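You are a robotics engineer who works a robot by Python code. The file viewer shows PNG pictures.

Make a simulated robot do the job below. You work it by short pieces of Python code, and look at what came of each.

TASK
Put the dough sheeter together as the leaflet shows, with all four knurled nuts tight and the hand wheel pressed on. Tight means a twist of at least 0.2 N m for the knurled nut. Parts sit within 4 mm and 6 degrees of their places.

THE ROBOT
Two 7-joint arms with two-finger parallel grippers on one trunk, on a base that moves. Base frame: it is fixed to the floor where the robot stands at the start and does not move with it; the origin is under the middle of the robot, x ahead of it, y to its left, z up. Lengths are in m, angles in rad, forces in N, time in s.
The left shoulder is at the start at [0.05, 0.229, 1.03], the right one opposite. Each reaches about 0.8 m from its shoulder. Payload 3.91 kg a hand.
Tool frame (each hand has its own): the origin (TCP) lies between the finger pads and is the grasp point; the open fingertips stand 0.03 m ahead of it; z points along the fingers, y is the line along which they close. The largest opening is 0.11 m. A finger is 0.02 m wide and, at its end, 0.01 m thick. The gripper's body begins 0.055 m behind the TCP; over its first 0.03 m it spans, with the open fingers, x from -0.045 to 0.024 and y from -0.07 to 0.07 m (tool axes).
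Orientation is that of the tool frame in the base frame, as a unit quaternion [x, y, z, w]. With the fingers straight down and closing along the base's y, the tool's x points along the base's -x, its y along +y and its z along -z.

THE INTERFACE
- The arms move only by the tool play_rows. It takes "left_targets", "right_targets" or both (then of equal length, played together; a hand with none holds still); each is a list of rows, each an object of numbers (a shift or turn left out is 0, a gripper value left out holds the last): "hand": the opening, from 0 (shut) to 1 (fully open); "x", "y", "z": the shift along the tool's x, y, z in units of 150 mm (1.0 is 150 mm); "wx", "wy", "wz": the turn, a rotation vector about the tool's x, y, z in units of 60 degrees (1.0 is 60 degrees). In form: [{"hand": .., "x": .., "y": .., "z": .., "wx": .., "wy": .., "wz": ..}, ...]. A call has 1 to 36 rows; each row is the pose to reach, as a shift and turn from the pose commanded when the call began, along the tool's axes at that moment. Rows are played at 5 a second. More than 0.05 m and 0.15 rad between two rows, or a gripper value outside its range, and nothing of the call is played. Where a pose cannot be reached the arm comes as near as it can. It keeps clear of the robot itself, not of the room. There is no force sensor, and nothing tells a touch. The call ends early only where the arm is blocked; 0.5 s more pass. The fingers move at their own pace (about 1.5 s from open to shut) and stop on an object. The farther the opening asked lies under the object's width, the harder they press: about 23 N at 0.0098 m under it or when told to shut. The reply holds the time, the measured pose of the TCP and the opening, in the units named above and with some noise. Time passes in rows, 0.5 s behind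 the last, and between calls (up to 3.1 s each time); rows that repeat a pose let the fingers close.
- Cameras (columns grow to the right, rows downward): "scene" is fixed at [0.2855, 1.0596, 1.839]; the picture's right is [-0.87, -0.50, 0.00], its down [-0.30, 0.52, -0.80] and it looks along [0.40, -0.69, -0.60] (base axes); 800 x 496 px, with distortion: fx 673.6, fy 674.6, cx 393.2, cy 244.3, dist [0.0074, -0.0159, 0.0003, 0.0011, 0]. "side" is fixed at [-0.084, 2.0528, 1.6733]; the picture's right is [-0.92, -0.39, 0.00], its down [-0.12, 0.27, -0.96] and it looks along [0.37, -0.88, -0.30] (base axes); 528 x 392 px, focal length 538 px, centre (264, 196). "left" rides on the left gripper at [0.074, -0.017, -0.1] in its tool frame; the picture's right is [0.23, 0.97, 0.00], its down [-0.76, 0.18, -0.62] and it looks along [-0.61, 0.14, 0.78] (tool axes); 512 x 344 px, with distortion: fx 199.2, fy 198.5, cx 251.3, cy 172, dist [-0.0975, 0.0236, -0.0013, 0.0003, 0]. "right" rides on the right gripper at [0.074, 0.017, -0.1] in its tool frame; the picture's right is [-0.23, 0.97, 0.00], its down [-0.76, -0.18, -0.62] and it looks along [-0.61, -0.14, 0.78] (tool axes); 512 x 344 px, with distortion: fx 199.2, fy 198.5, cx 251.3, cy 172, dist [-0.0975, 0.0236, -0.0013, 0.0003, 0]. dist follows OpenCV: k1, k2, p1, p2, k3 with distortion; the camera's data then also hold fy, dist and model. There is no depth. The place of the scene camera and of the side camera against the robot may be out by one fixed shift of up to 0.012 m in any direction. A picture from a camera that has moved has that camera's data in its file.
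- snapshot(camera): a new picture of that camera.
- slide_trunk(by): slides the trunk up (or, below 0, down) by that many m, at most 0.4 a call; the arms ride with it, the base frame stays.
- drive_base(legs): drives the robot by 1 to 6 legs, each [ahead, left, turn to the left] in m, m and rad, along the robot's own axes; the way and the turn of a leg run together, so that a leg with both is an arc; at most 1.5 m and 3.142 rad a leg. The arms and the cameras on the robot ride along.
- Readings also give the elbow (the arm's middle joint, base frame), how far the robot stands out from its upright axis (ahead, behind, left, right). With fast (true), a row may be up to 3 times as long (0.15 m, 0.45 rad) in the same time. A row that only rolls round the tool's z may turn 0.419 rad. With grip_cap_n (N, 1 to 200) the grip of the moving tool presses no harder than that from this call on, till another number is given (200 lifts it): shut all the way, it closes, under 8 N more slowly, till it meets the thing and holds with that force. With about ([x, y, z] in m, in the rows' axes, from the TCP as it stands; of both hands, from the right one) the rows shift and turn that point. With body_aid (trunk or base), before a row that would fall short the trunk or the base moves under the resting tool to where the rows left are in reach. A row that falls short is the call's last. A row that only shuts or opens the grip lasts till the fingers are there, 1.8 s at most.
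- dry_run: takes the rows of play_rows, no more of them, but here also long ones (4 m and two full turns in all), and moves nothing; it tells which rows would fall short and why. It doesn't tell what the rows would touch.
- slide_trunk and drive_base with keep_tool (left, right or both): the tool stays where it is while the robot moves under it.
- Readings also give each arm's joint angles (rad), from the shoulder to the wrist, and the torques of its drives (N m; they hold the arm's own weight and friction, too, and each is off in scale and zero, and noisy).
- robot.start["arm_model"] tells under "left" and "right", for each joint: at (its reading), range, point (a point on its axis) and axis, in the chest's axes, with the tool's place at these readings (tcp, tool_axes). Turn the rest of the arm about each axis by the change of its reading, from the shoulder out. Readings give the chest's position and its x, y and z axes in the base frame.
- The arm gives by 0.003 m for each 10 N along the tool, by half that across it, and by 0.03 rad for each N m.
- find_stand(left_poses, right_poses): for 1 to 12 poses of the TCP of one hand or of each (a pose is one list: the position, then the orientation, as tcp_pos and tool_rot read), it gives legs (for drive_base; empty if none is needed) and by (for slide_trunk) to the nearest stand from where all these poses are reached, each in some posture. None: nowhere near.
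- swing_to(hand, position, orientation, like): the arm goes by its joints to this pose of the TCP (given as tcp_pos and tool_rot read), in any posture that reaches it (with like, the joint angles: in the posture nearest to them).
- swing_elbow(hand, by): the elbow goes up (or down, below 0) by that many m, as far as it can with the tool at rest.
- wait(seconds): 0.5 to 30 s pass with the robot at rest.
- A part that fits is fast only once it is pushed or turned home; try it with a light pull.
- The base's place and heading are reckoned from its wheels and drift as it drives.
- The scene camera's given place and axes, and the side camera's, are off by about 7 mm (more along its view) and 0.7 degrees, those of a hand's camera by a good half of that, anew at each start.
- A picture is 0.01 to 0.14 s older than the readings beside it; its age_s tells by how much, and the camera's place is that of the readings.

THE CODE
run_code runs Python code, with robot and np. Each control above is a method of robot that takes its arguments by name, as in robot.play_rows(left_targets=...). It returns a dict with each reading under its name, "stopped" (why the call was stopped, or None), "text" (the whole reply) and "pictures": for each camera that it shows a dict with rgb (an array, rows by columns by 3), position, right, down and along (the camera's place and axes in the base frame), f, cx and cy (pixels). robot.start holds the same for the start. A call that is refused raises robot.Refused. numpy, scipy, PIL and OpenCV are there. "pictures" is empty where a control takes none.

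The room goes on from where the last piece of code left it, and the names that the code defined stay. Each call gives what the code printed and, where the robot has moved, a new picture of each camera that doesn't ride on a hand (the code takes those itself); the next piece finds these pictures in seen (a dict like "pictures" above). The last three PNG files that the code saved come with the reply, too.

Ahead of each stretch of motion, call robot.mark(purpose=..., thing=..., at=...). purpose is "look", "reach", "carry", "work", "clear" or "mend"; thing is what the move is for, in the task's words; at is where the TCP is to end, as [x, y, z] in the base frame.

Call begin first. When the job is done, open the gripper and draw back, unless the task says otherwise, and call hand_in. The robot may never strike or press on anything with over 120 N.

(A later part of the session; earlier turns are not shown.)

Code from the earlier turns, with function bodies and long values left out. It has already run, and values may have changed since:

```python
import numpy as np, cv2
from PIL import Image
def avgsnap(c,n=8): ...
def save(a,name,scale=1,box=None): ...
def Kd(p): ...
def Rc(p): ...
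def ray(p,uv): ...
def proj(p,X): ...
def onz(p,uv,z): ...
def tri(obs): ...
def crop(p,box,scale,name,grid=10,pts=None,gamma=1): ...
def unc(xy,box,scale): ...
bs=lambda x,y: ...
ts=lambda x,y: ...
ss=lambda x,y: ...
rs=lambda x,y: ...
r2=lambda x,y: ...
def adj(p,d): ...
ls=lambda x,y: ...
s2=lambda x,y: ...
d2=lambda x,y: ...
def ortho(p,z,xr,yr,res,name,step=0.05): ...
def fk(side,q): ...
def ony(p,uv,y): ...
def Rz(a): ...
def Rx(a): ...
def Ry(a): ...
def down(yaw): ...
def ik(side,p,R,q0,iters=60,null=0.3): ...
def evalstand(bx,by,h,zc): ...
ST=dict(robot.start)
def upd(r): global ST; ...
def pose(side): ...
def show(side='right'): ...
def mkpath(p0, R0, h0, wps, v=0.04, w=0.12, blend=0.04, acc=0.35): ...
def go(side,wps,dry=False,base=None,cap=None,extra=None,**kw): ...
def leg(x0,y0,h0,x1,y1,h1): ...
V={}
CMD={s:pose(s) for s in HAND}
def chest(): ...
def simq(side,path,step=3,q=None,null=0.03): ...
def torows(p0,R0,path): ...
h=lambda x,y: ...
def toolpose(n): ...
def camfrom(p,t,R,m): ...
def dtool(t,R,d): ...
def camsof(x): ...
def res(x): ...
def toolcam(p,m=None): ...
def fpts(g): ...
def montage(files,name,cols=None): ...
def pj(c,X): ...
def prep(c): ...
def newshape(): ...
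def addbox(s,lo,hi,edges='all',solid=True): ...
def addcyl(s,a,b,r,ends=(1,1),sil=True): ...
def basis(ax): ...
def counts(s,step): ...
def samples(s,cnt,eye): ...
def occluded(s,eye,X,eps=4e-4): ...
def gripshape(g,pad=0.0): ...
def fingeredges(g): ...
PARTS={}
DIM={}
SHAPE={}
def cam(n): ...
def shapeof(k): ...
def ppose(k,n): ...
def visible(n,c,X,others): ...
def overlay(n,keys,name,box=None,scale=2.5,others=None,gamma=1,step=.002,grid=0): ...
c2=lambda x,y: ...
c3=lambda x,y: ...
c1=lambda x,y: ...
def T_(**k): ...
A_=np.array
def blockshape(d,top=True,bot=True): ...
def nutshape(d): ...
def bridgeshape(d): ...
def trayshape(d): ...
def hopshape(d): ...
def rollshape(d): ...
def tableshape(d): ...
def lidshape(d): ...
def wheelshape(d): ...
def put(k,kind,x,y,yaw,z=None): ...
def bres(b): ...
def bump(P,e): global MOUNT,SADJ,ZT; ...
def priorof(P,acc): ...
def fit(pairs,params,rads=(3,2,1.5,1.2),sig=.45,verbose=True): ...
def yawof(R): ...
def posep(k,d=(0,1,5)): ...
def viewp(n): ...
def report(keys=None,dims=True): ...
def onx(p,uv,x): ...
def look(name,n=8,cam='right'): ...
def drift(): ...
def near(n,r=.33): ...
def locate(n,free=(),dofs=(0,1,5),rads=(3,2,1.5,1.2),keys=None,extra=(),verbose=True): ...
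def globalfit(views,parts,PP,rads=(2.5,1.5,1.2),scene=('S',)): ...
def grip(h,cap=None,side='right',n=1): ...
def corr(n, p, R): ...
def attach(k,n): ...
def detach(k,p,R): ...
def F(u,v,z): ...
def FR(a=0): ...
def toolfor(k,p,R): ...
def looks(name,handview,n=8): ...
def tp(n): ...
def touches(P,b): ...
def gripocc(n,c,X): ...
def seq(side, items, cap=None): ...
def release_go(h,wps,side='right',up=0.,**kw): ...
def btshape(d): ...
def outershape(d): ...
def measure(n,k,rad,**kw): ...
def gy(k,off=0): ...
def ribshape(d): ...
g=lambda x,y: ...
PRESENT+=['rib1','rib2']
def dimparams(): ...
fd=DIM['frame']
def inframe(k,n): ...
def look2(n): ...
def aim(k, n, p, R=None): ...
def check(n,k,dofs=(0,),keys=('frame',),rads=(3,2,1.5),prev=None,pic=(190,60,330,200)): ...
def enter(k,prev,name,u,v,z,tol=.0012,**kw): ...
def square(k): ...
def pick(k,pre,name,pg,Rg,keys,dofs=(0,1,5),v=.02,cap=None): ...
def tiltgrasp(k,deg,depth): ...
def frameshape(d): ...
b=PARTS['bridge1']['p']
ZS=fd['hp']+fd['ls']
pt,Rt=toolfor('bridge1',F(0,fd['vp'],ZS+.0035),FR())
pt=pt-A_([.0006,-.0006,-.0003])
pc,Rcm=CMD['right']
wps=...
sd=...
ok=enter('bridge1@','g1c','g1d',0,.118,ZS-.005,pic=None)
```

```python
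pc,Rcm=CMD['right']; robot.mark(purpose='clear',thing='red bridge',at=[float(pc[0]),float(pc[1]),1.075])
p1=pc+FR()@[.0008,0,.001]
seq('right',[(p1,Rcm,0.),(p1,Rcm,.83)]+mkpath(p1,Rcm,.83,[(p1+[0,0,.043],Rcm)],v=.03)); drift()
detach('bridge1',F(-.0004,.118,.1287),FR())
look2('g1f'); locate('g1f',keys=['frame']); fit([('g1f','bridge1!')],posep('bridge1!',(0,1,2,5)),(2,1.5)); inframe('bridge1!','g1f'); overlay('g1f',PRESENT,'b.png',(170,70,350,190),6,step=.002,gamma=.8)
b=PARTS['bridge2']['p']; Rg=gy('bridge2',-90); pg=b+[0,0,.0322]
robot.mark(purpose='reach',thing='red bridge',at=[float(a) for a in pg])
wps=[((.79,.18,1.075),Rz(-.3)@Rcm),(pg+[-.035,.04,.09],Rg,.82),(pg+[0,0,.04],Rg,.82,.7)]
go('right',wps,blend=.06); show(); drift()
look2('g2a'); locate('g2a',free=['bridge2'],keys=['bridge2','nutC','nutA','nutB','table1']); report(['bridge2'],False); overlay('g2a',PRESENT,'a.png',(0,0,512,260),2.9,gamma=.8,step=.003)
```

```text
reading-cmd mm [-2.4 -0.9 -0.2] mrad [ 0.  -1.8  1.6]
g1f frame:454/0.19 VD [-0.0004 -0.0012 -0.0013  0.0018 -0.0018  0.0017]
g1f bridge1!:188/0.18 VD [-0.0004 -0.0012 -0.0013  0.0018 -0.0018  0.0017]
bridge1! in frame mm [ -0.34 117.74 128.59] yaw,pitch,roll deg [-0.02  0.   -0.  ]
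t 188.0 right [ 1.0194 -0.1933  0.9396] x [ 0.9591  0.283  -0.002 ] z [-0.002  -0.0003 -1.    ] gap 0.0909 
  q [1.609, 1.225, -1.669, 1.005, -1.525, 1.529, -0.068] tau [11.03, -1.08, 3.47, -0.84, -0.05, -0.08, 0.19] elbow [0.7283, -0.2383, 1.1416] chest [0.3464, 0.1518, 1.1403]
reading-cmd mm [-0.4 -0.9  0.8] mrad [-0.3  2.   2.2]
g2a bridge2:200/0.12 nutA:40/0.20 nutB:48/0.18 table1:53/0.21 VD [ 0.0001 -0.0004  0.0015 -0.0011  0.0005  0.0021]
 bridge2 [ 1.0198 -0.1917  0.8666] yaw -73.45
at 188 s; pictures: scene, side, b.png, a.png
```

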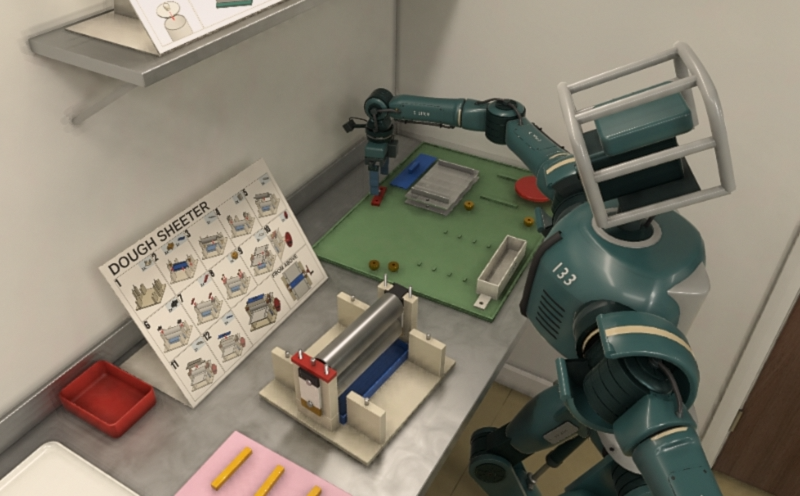

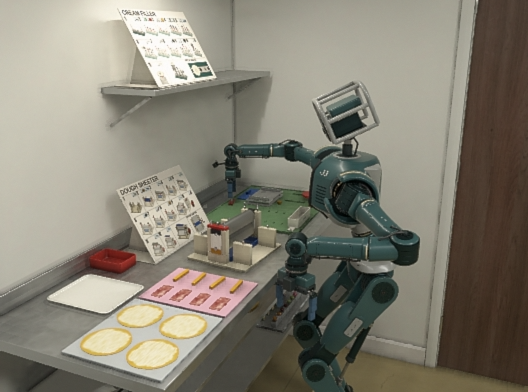

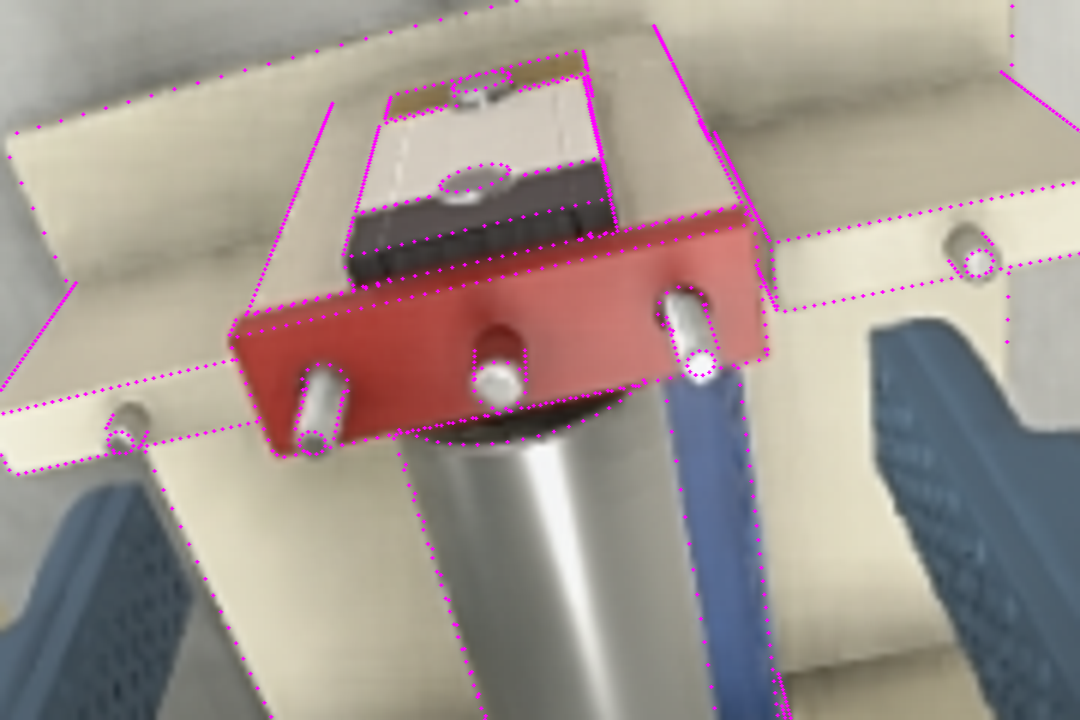

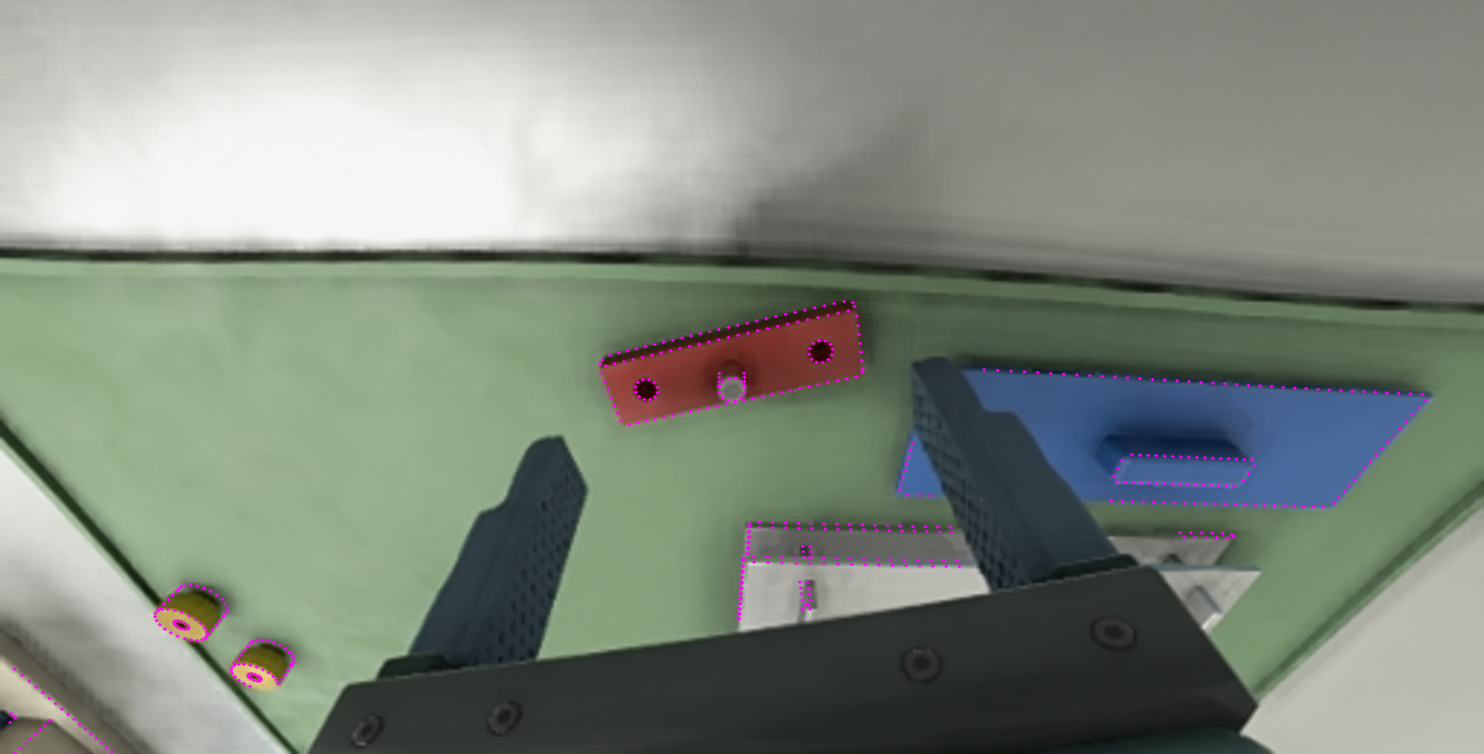

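```python
rim=onz(cam('g2a'),g(870,287),.872); b=PARTS['bridge2']['p']; Rg=gy('bridge2',-90); corner=b+Rg@[.01,.0555,0]; print('rim',rim,'finger corner',corner)
sh=max(0,corner[0]+.003-rim[0]); print(sh)
pick('bridge2','g2a','g2b',b+[0,0,.0322]-Rg[:,0]*sh,Rg,['bridge2','nutA','nutB','table1'],v=.015)
pt,Rt=toolfor('bridge2',F(0,-.118,ZS+.0035),FR()); pt=pt-A_([.0003,-.0004,-.0005]); pc,Rcm=CMD['right']
robot.mark(purpose='carry',thing='red bridge',at=[float(pt[0]),float(pt[1]),1.03])
wps=[(pc+[-.005,0,.06],Rcm),((.88,0,1.06),Rz(.6)@Rcm),(pt+[.02,-.06,.022],Rt),(pt+[0,0,.016],Rt,None,.7),(pt,Rt,None,.3)]
go('right',wps,blend=.05); show(); drift()
e,Rb=check('g2c','bridge2@',dofs=(0,1,2,5),keys=('frame','roll1!'),rads=(4,3,2,1.5),pic=(170,80,350,200)); print(PARTS['bridge2@']['p']); overlay('g2c',PRESENT,'a.png',(0,0,512,260),2.9,step=.003)
```

```text
rim [ 1.0477 -0.2304  0.872 ] finger corner [ 1.0452 -0.242   0.8666]
0.0004727900578604949
reading-cmd mm [-0.6 -0.2  0.2] mrad [-3.1  0.2  0.2]
gap 0.0799
g2b bridge2:177/0.16 nutA:27/0.15 nutB:52/0.17 VD [ 0.0005 -0.0004  0.0016 -0.003   0.0006 -0.0005]
 bridge2 [ 1.0204 -0.1917  0.8666] yaw -73.82
bridge2 in tool [0.0006 0.     0.0324] [-2.2159 -2.2245 -0.0013]
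t 194.6 right [0.728  0.2338 1.0631] x [ 0.1073  0.9942 -0.0028] z [-0.0002 -0.0028 -1.    ] gap 0.0799 
  q [1.815, 0.562, -1.478, 1.951, -1.293, 1.7, 0.393] tau [14.0, -0.31, 3.78, -2.67, -0.06, 0.0, 0.21] elbow [0.7933, -0.0563, 1.2125] chest [0.3475, 0.1514, 1.1414]
reading-cmd mm [ 0.1 -1.   0.3] mrad [-2.   1.9 -3.7]
g2c frame:457/0.17 bridge2@:184/0.23 VD [ 0.0002  0.0005 -0.0006 -0.0021  0.0022 -0.0025]
bridge2@ in frame mm [  -0.3  -116.89  158.52] yaw,pitch,roll deg [-0.18  0.11 -0.14]
[ 0.0009 -0.0001  0.0321]
at 195 s; pictures: scene, side, b.png, a.png
```

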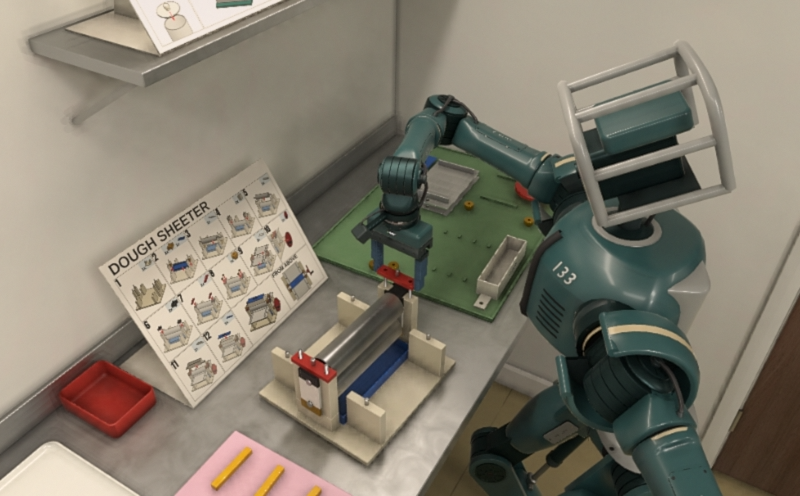

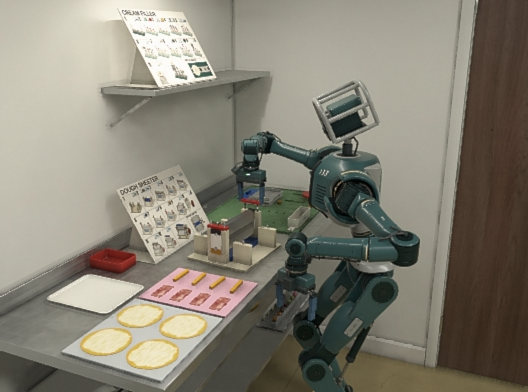

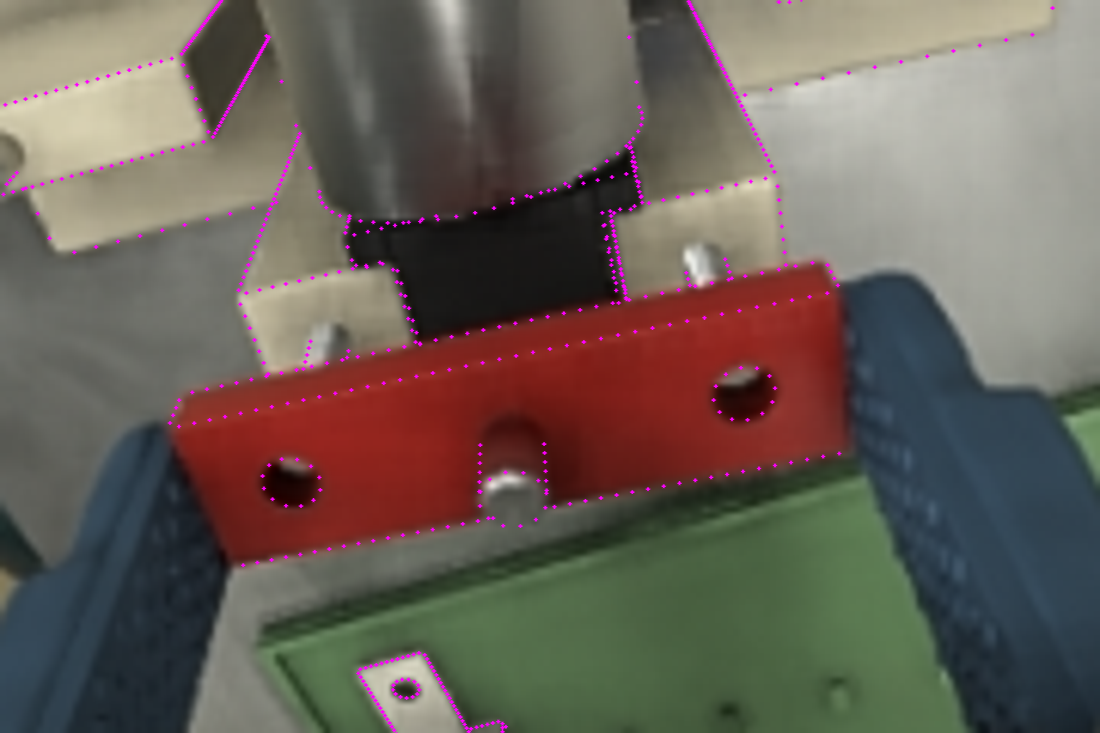

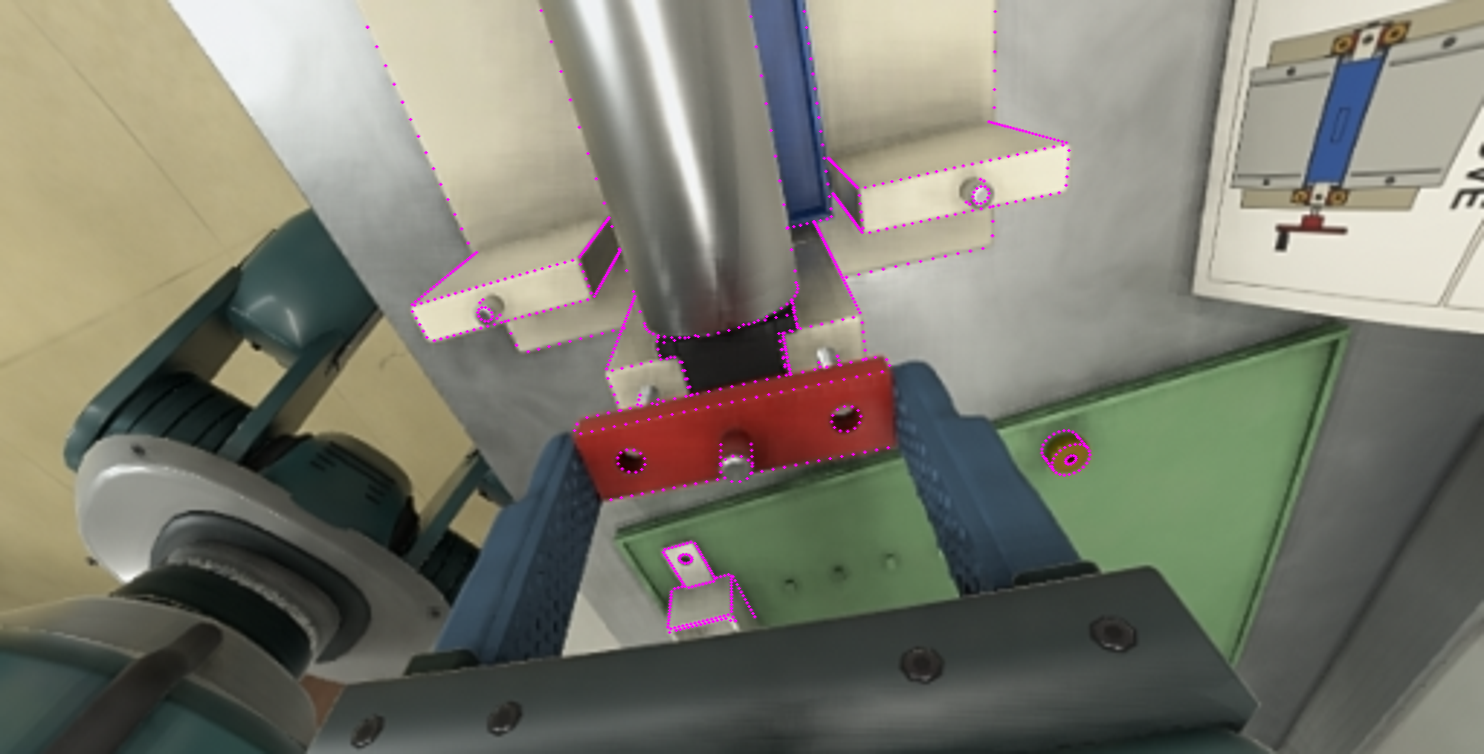

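```python
import inspect
robot.mark(purpose='carry',thing='red bridge',at=[float(x) for x in F(0,-.118,.15)])
pa,Ra_=aim('bridge2@','g2c',F(0,-.118,.1570)); print(pa-CMD['right'][0])
go('right',[(pa,Ra_)],v=.004)
ok=enter('bridge2@','g2c','g2d',0,-.118,ZS-.005,pic=(120,60,400,260))
```

```text
[ 0.0002 -0.0011 -0.0015]
reading-cmd mm [-0.3 -0.5 -0.7] mrad [-2.   1.9 -3.7]
g2d frame:444/0.20 bridge2@:185/0.19 VD [ 0.0002  0.0006 -0.0005 -0.0017  0.0009 -0.0024]
bridge2@ in frame mm [   0.01 -117.94  149.97] yaw,pitch,roll deg [-0.17  0.04 -0.1 ]
entered [ 0.0009 -0.0001  0.0322]
at 197 s; pictures: scene, side, b.png
```

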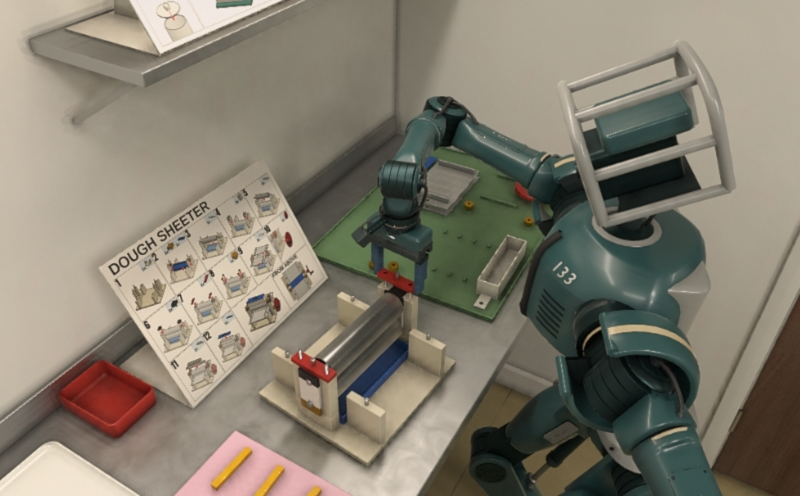

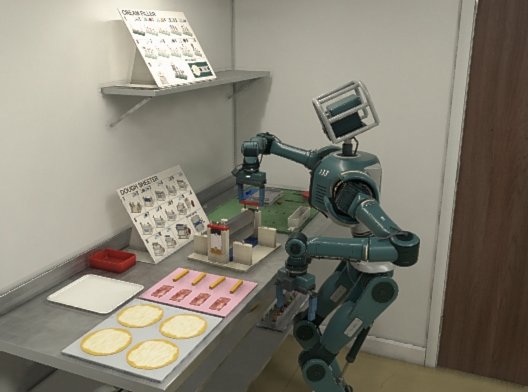

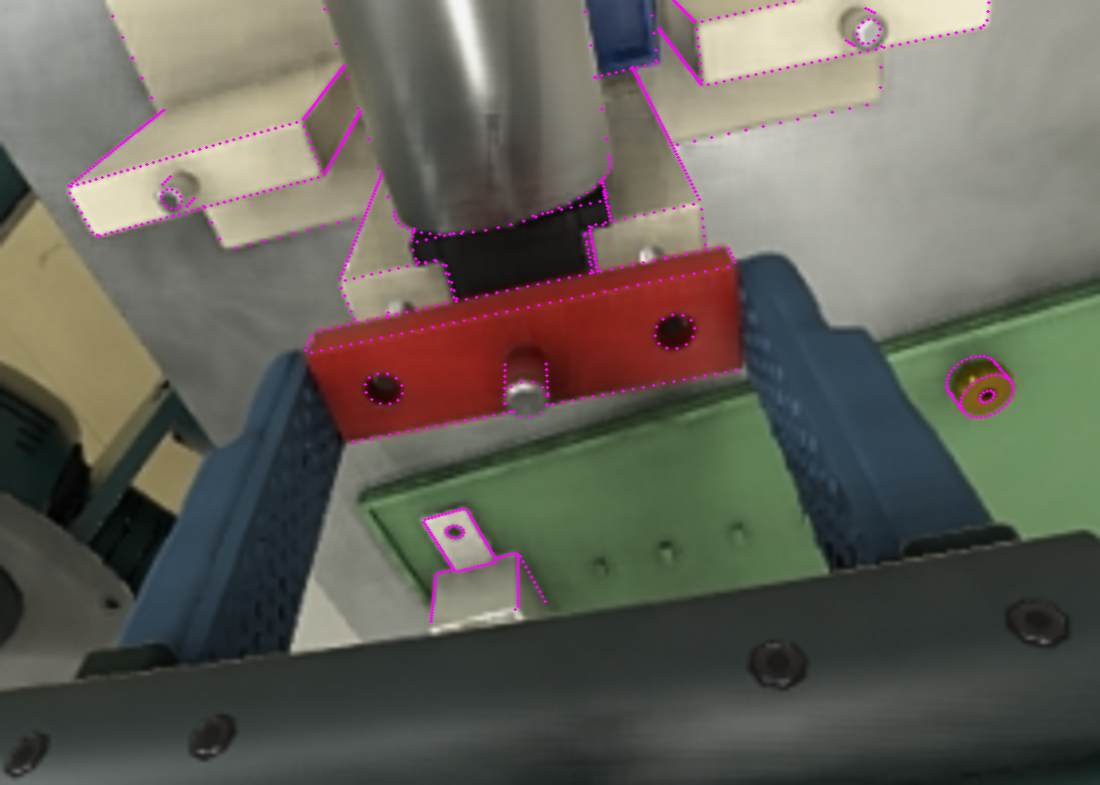

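```python
robot.mark(purpose='carry',thing='red bridge',at=[float(x) for x in F(0,-.118,.16)])
pa,Ra_=aim('bridge2@','g2d',F(0,-.118,.1277)); print(pa-CMD['right'][0])
r=go('right',[(pa,Ra_)],v=.006); drift()
e,Rb=check('g2e','bridge2@',prev='g2d',dofs=(0,2),pic=(120,60,400,260)); print(PARTS['bridge2@']['p'])
print(r['text'])
```

```text
[-0.     -0.0001 -0.0223]
reading-cmd mm [-0.8 -0.3  0.8] mrad [-2.   1.9 -3.7]
g2e frame:480/0.21 bridge2@:169/0.17 VD [ 0.0005  0.0009  0.0008 -0.0029  0.0008 -0.0026]
bridge2@ in frame mm [   0.24 -118.06  128.39] yaw,pitch,roll deg [-0.18  0.03 -0.17]
[ 0.0005 -0.0001  0.0328]
t: 198.1
left_tcp_pos: [0.381, 0.6862, 0.8907]
left_tool_rot: [-0.582, 0.813, 0.001, 0.002]
left_finger_gap: 0.1098
left_joint angles: [2.046, 1.963, -2.122, 2.157, -1.778, 1.578, -2.098]
left_joint torques: [2.12, -5.72, 6.58, 0.9, -0.14, -0.02, 0.06]
left_elbow: [0.0907, 0.6127, 1.0809]
right_tcp_pos: [0.7273, 0.2333, 1.0327]
right_tool_rot: [0.744, 0.668, -0.001, 0.001]
right_finger_gap: 0.0799
right_joint angles: [1.787, 0.574, -1.532, 1.981, -1.34, 1.642, 0.394]
right_joint torques: [12.34, -0.77, 3.36, -2.53, -0.01, 0.06, 0.24]
right_elbow: [0.794, -0.057, 1.1939]
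right joints allow a turn about the tool's z of: [2.618, -3.316]
trunk travel left (down, up): [-0.361, 0.142]
robot x, y, heading: [0.3461, 0.1491, 0.44]
stands out: [0.457, 0.295, 0.583, 0.438]
chest position: [0.3463, 0.1507, 1.138]
chest axes: [[0.9043, 0.427, 0.0001], [-0.427, 0.9043, -0.0001], [-0.0002, 0.0, 1.0]]
at 198 s; pictures: scene, side, b.png
```

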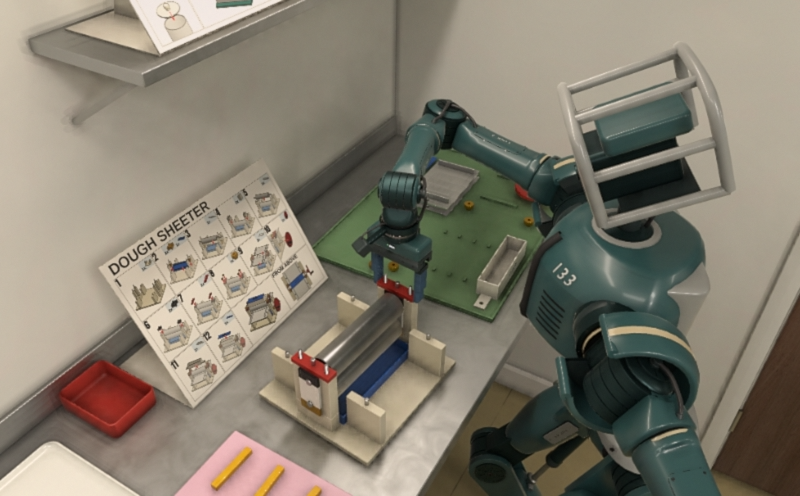

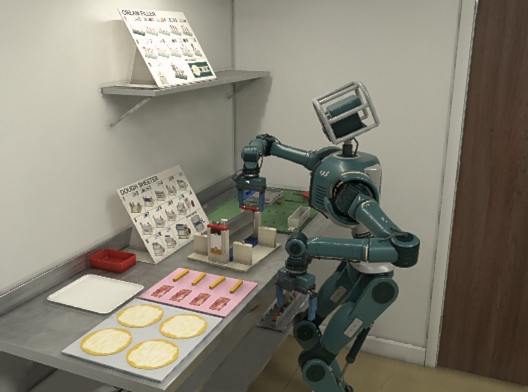

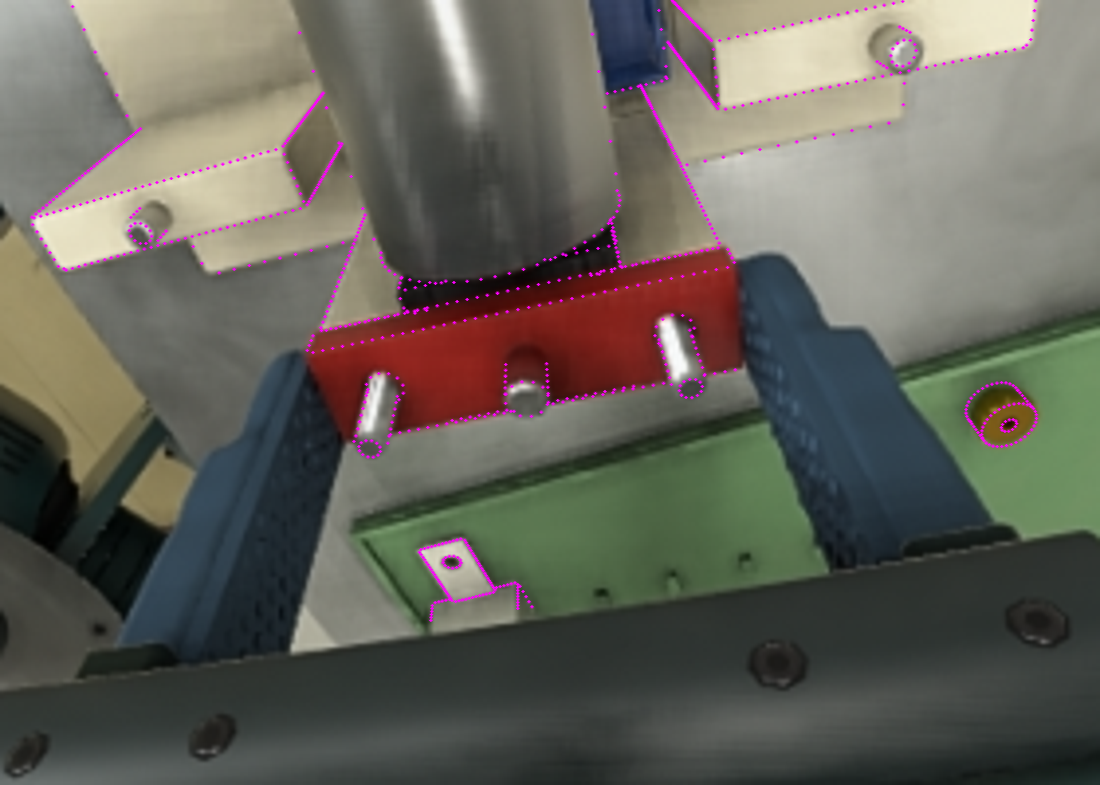

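```python
res=[]
for n in V:
    p=V[n]
    if p.get('cam')!='right': continue
    c=cam(n)
    for k in ['nutA','nutB','nutC','nutD']:
        X=PARTS[k]['p']+[0,0,.008]; d=X-c['position']; u=pj(c,X[None])[0]
        if d@c['along']>0 and 10<u[0]<500 and 10<u[1]<330 and not gripocc(n,c,X[None])[0]:
            res.append((np.linalg.norm(d),n,k,u,np.degrees(np.arcsin(-d[2]/np.linalg.norm(d)))))
res.sort(key=lambda a:a[0])
for a in res[:16]: print(round(a[0],3),a[1:3],np.round(a[3]),round(a[4]))
fs=[]
for i,a in enumerate(res[:12]):
    u=a[3].astype(int); crop(V[a[1]],(u[0]-20,u[1]-20,u[0]+20,u[1]+20),8,'/tmp/c/m%d.bmp'%i,grid=0,gamma=.8); fs.append('/tmp/c/m%d.bmp'%i)
montage(fs,'a.png',4)
res2=[]
for n in V:
    p=V[n]
    if p.get('cam')!='right': continue
    c=cam(n); X=A_([1.0,.3,.98]); d=X-c['position']; u=pj(c,X[None])[0]
    if d@c['along']>0 and 40<u[0]<470 and 20<u[1]<330: res2.append((np.linalg.norm(d),n,u))
res2.sort(key=lambda a:a[0]); print([(round(a[0],2),a[1],np.round(a[2])) for a in res2[:12]])
```

```text
0.132 ('g1b', 'nutC') [309.  85.] 69
0.158 ('bt1', 'nutB') [92. 48.] 54
0.17 ('g1a', 'nutC') [302.  70.] 73
0.175 ('wh1b', 'nutB') [165.  64.] 67
0.184 ('g1b', 'nutD') [ 96. 141.] 42
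0.184 ('bt1', 'nutA') [58. 92.] 44
0.188 ('wh1b', 'nutA') [173. 118.] 59
0.19 ('k1b', 'nutB') [13. 13.] 45
0.192 ('b1b', 'nutC') [157. 177.] 43
0.193 ('k1b', 'nutA') [64. 94.] 44
0.206 ('wh1a', 'nutB') [179.  56.] 71
0.21 ('g1a', 'nutD') [125. 119.] 51
0.214 ('bt0', 'nutB') [148.  45.] 65
0.215 ('k1a', 'nutB') [62. 19.] 51
0.216 ('wh1a', 'nutA') [184. 104.] 64
0.217 ('k1a', 'nutA') [93. 83.] 51
[(np.float64(0.38), 'g1c', array([470., 181.])), (np.float64(0.38), 'g1f', array([461., 174.])), (np.float64(0.41), 'w1', array([343., 230.])), (np.float64(0.56), 'w0', array([277., 197.]))]
at 198 s; pictures: a.png
```

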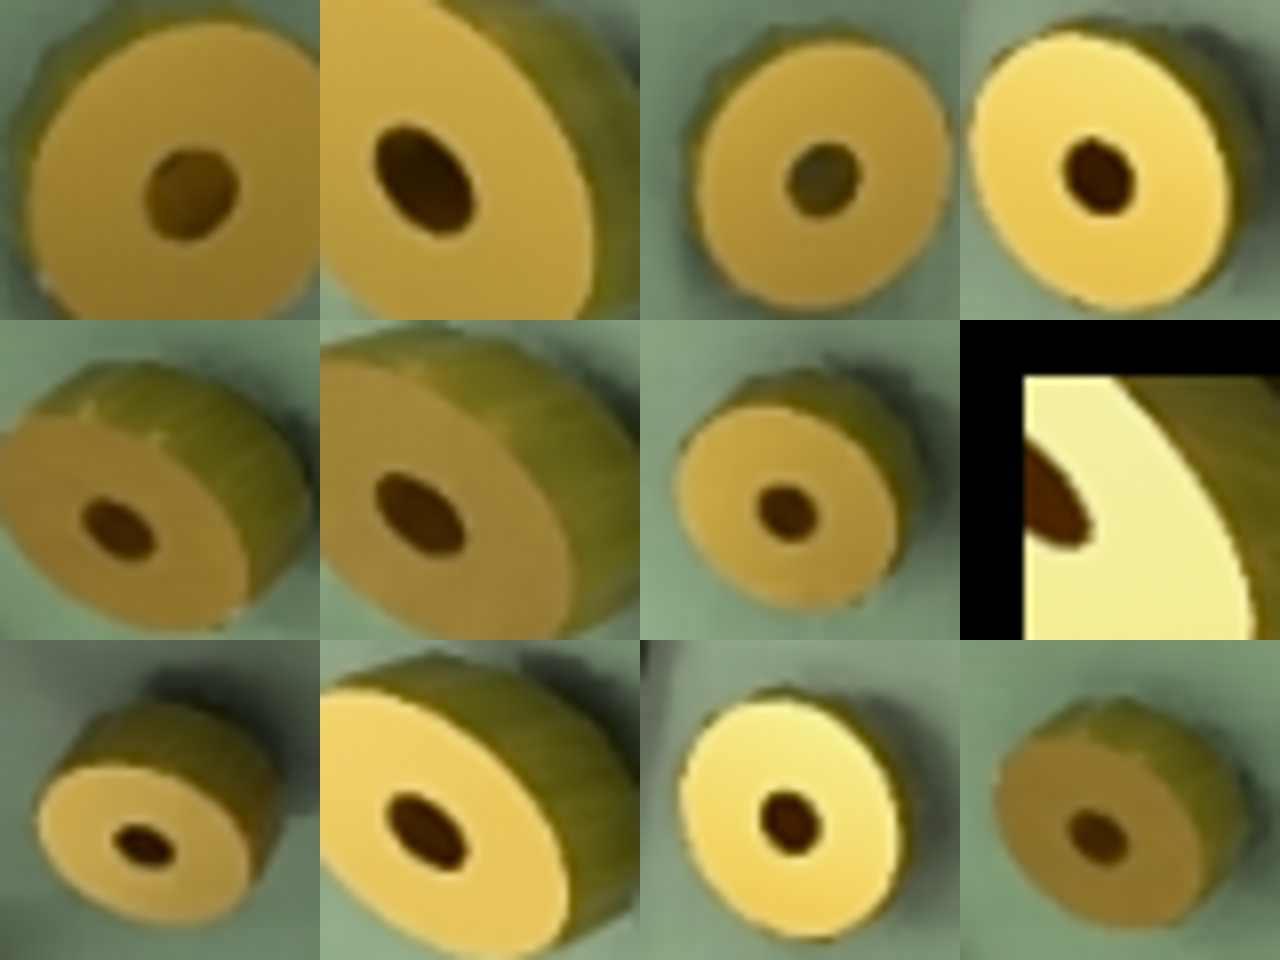

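```python
S_=avgsnap('scene',24)
src=np.float32([[100,268],[262,162],[328,277],[193,407]])
dst=np.float32([[0,0],[1400,0],[1400,900],[0,900]])
H_=cv2.getPerspectiveTransform(src,dst)
im=cv2.warpPerspective(S_['rgb'].astype(np.float32),H_,(1400,900),flags=cv2.INTER_CUBIC)
im=np.clip(im+1.2*(im-cv2.GaussianBlur(im,(0,0),6)),0,255)
Image.fromarray(im.astype(np.uint8)).save('a.png')
crop(V['w1'],(240,150,440,320),6,'b.png',grid=0)
crop(V['g1f'],(380,60,512,300),5,'c.png',grid=0)
```

```text
at 198 s; pictures: a.png, b.png, c.png
```

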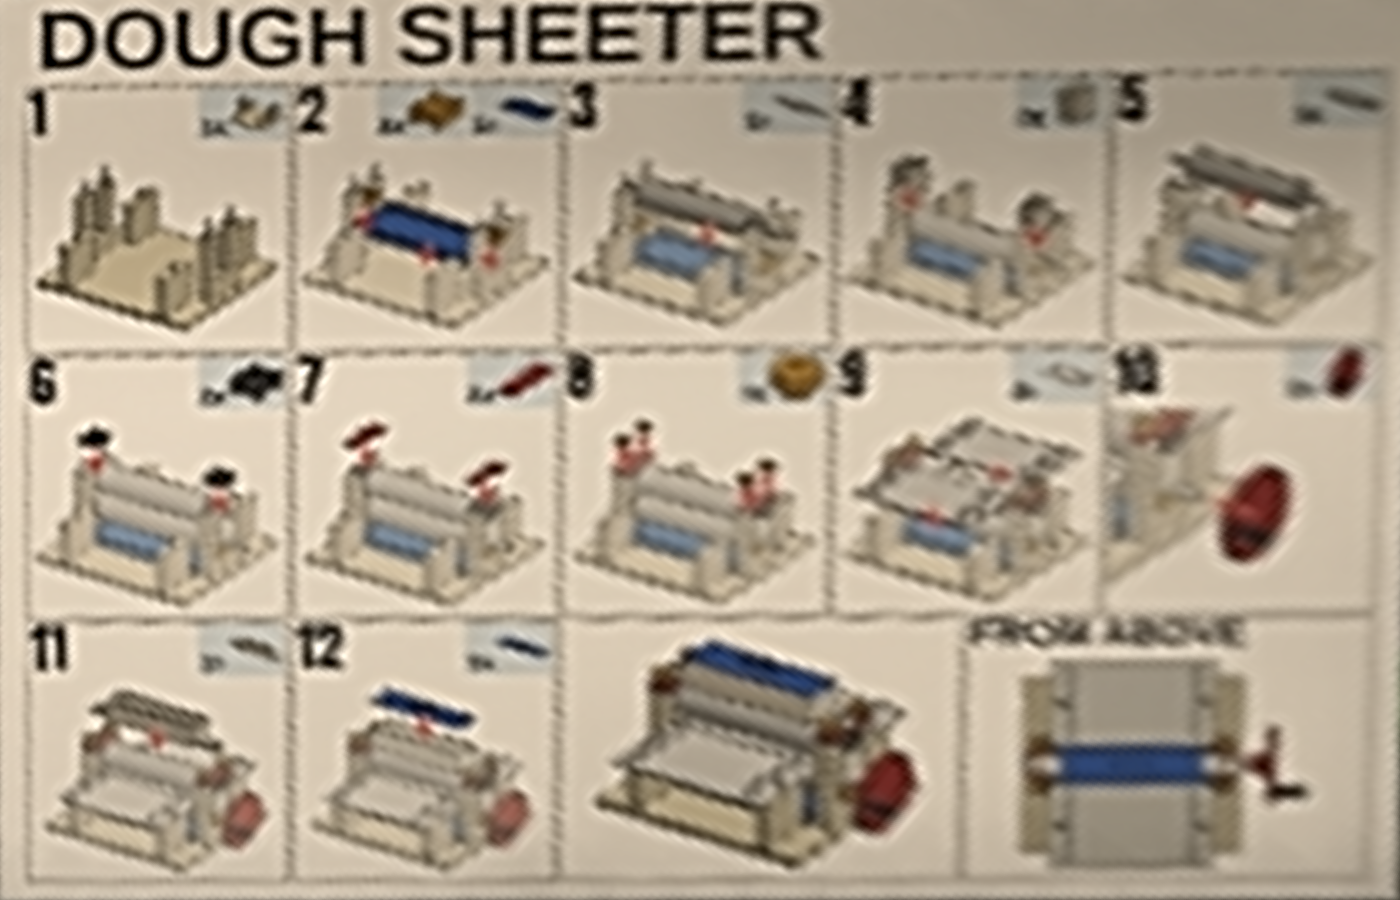

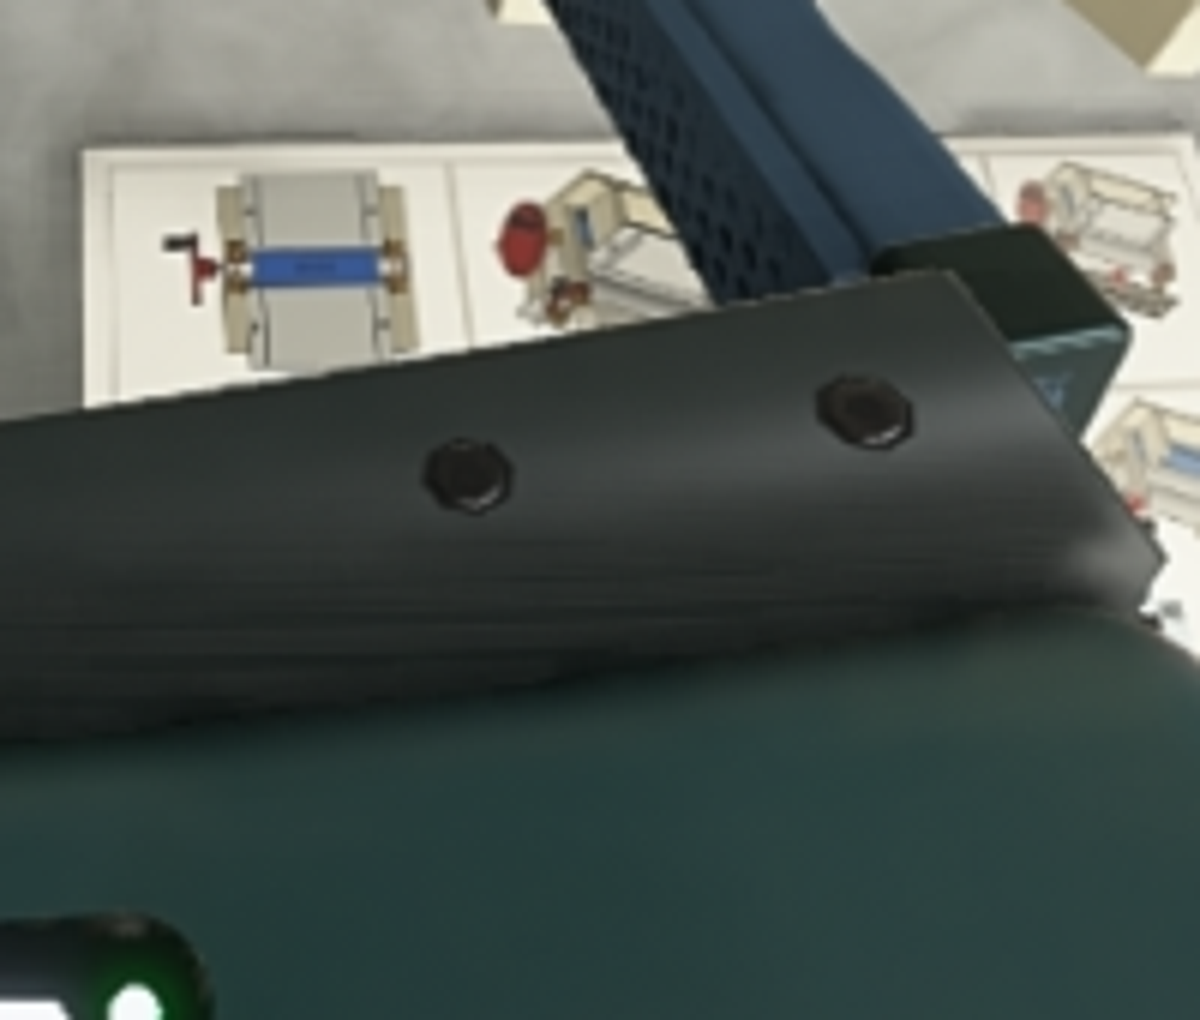

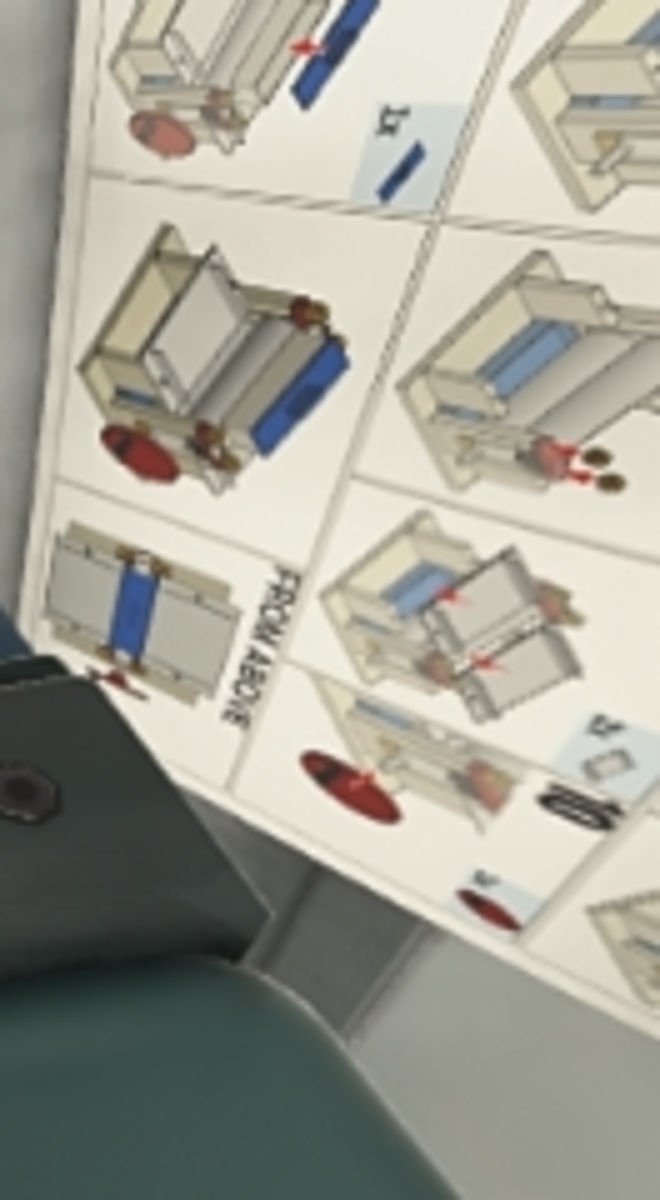

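```python
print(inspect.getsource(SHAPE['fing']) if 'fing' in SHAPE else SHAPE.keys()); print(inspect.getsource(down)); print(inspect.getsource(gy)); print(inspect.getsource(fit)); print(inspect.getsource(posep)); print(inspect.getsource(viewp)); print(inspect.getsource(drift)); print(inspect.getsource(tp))
p0,R0=CMD['right']
nA=PARTS['nutA']['p']; print(nA)
Rg=down(np.radians(-6)) if False else None
```

```text
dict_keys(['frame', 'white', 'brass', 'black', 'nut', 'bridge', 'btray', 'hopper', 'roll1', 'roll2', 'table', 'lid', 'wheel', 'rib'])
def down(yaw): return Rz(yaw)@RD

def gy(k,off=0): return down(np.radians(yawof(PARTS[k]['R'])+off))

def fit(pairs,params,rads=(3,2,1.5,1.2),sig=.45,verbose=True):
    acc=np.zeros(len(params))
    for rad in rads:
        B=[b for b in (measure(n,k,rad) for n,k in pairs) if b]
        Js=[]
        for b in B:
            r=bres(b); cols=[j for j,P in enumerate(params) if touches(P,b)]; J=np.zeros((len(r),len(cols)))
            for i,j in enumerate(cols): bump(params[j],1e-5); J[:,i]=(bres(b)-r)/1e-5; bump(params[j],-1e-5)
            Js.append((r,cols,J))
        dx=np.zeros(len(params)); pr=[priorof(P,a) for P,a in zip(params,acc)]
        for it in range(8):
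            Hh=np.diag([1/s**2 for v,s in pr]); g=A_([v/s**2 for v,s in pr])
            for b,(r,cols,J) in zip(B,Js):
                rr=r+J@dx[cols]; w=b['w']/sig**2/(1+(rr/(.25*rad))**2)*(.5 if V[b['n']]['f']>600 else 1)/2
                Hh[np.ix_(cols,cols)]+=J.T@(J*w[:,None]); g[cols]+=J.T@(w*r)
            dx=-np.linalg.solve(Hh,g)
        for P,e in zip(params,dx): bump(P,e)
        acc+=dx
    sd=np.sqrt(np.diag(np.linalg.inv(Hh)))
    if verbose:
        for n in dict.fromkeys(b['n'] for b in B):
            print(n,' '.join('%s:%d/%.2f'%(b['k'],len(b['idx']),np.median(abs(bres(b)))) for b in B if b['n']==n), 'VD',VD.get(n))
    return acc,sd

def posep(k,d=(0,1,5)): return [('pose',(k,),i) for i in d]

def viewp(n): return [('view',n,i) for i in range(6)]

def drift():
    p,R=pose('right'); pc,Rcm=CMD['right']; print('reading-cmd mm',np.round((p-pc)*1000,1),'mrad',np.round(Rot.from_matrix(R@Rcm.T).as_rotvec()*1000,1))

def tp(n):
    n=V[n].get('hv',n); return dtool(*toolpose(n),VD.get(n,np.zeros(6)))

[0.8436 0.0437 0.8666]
at 198 s; pictures: none, as the robot has not moved
```

```python
print(DIM.get('fing'))
dn=lambda a: down(np.radians(a))
p0,R0=CMD['right']; nA=PARTS['nutA']['p']
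Rg=dn(-6); pg=nA+[0,0,.005+.03]
wps=[(p0+[0,0,.043],R0,.83),(A_([nA[0]-.02,nA[1]+.03,1.06]),dn(-30),.45),(pg+[0,0,.03],Rg,.38)]
path=go('right',wps,dry=True); simq('right',path,3)
ortho(cam('g2e'),.872,(.75,.95),(-.05,.17),.0003,'a.png')
```

```text
None
18 rows: every row is in reach
[0.728 0.234 1.038] e 0.0000 [ 1.82  0.57 -1.55  1.97 -1.32  1.63  0.38] elb [ 0.79 -0.06  1.2 ]
[0.738 0.217 1.071] e 0.0000 [ 1.91  0.62 -1.56  1.95 -1.23  1.66  0.17] elb [ 0.78 -0.08  1.23]
[0.769 0.165 1.069] e 0.0000 [ 1.93  0.81 -1.59  2.   -1.25  1.68 -0.31] elb [ 0.77 -0.13  1.22]
[0.797 0.118 1.064] e 0.0000 [ 1.94  0.96 -1.62  2.   -1.27  1.71 -0.8 ] elb [ 0.76 -0.18  1.21]
[0.825 0.072 1.04 ] e 0.0000 [ 1.9   1.1  -1.66  2.   -1.35  1.7  -1.3 ] elb [ 0.74 -0.21  1.19]
[0.84  0.049 0.955] e 0.0000 [ 1.73  1.18 -1.74  2.01 -1.52  1.53 -1.7 ] elb [ 0.73 -0.23  1.16]
[0.844 0.044 0.932] e 0.0000 [ 1.67  1.19 -1.74  2.   -1.57  1.48 -1.79] elb [ 0.73 -0.23  1.15]
at 198 s; pictures: scene, side, a.png
```

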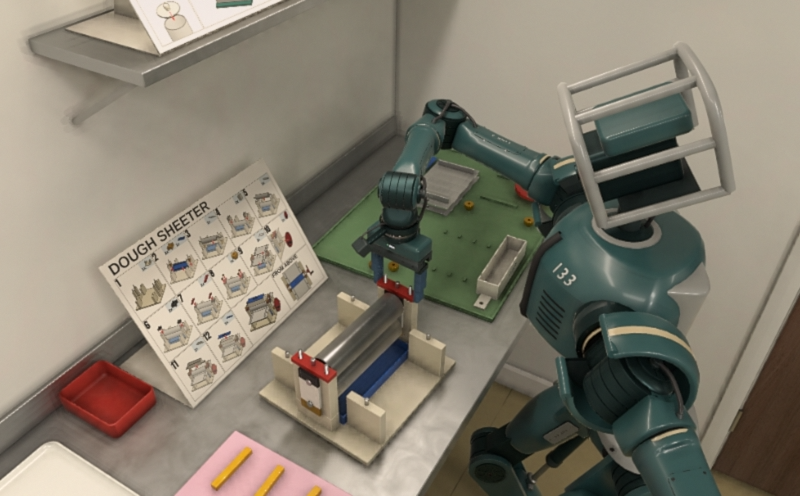

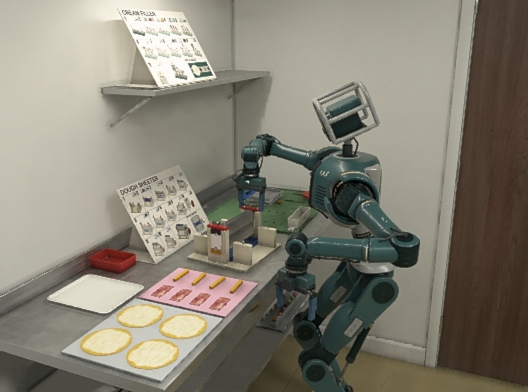

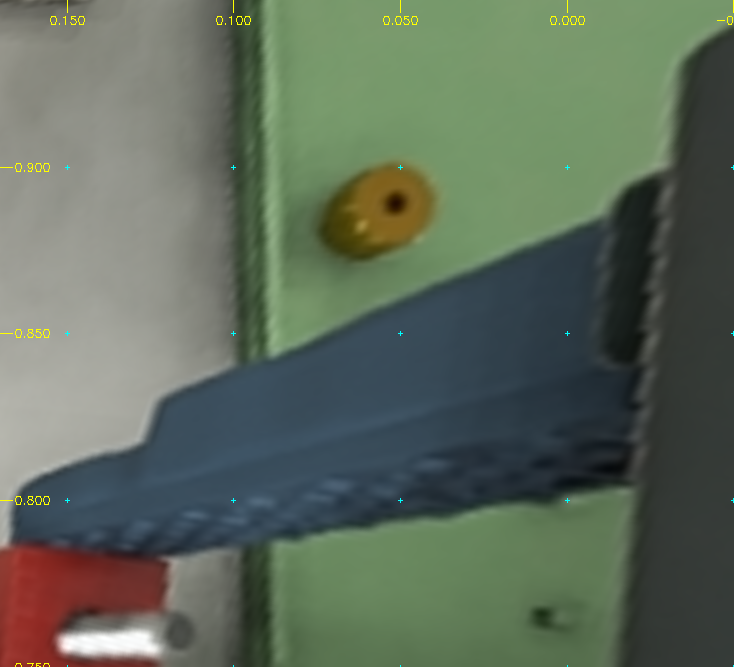

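```python
robot.mark(purpose='clear',thing='red bridge',at=[float(x) for x in p0+[0,0,.043]])
wps=[(p0+[0,0,.05],R0,.83),(A_([nA[0]-.02,nA[1]+.03,1.05]),dn(-30),.45),(pg+[0,0,.025],Rg,.38)]
robot.mark(purpose='reach',thing='knurled nut',at=[float(x) for x in pg])
release_go(.83,wps,w=.14); drift()
detach('bridge2',F(0,-.118,.1285),FR())
look2('n1a'); locate('n1a',free=['nutA','nutB'],dofs=(0,1)); report(['nutA','nutB'],False)
overlay('n1a',PRESENT,'b.png',scale=2.2)
```

```text
reading-cmd mm [-0.3 -2.4 -0.5] mrad [-5.9  2.3  0.7]
n1a frame:11/0.47 nutA:82/0.19 nutB:28/0.20 VD [-0.0004  0.0002 -0.0009  0.0002  0.0001  0.0003]
    nutA [0.8435 0.0469 0.8666] yaw 0.00
    nutB [0.8837 0.0641 0.8666] yaw 0.00
at 202 s; pictures: scene, side, b.png
```

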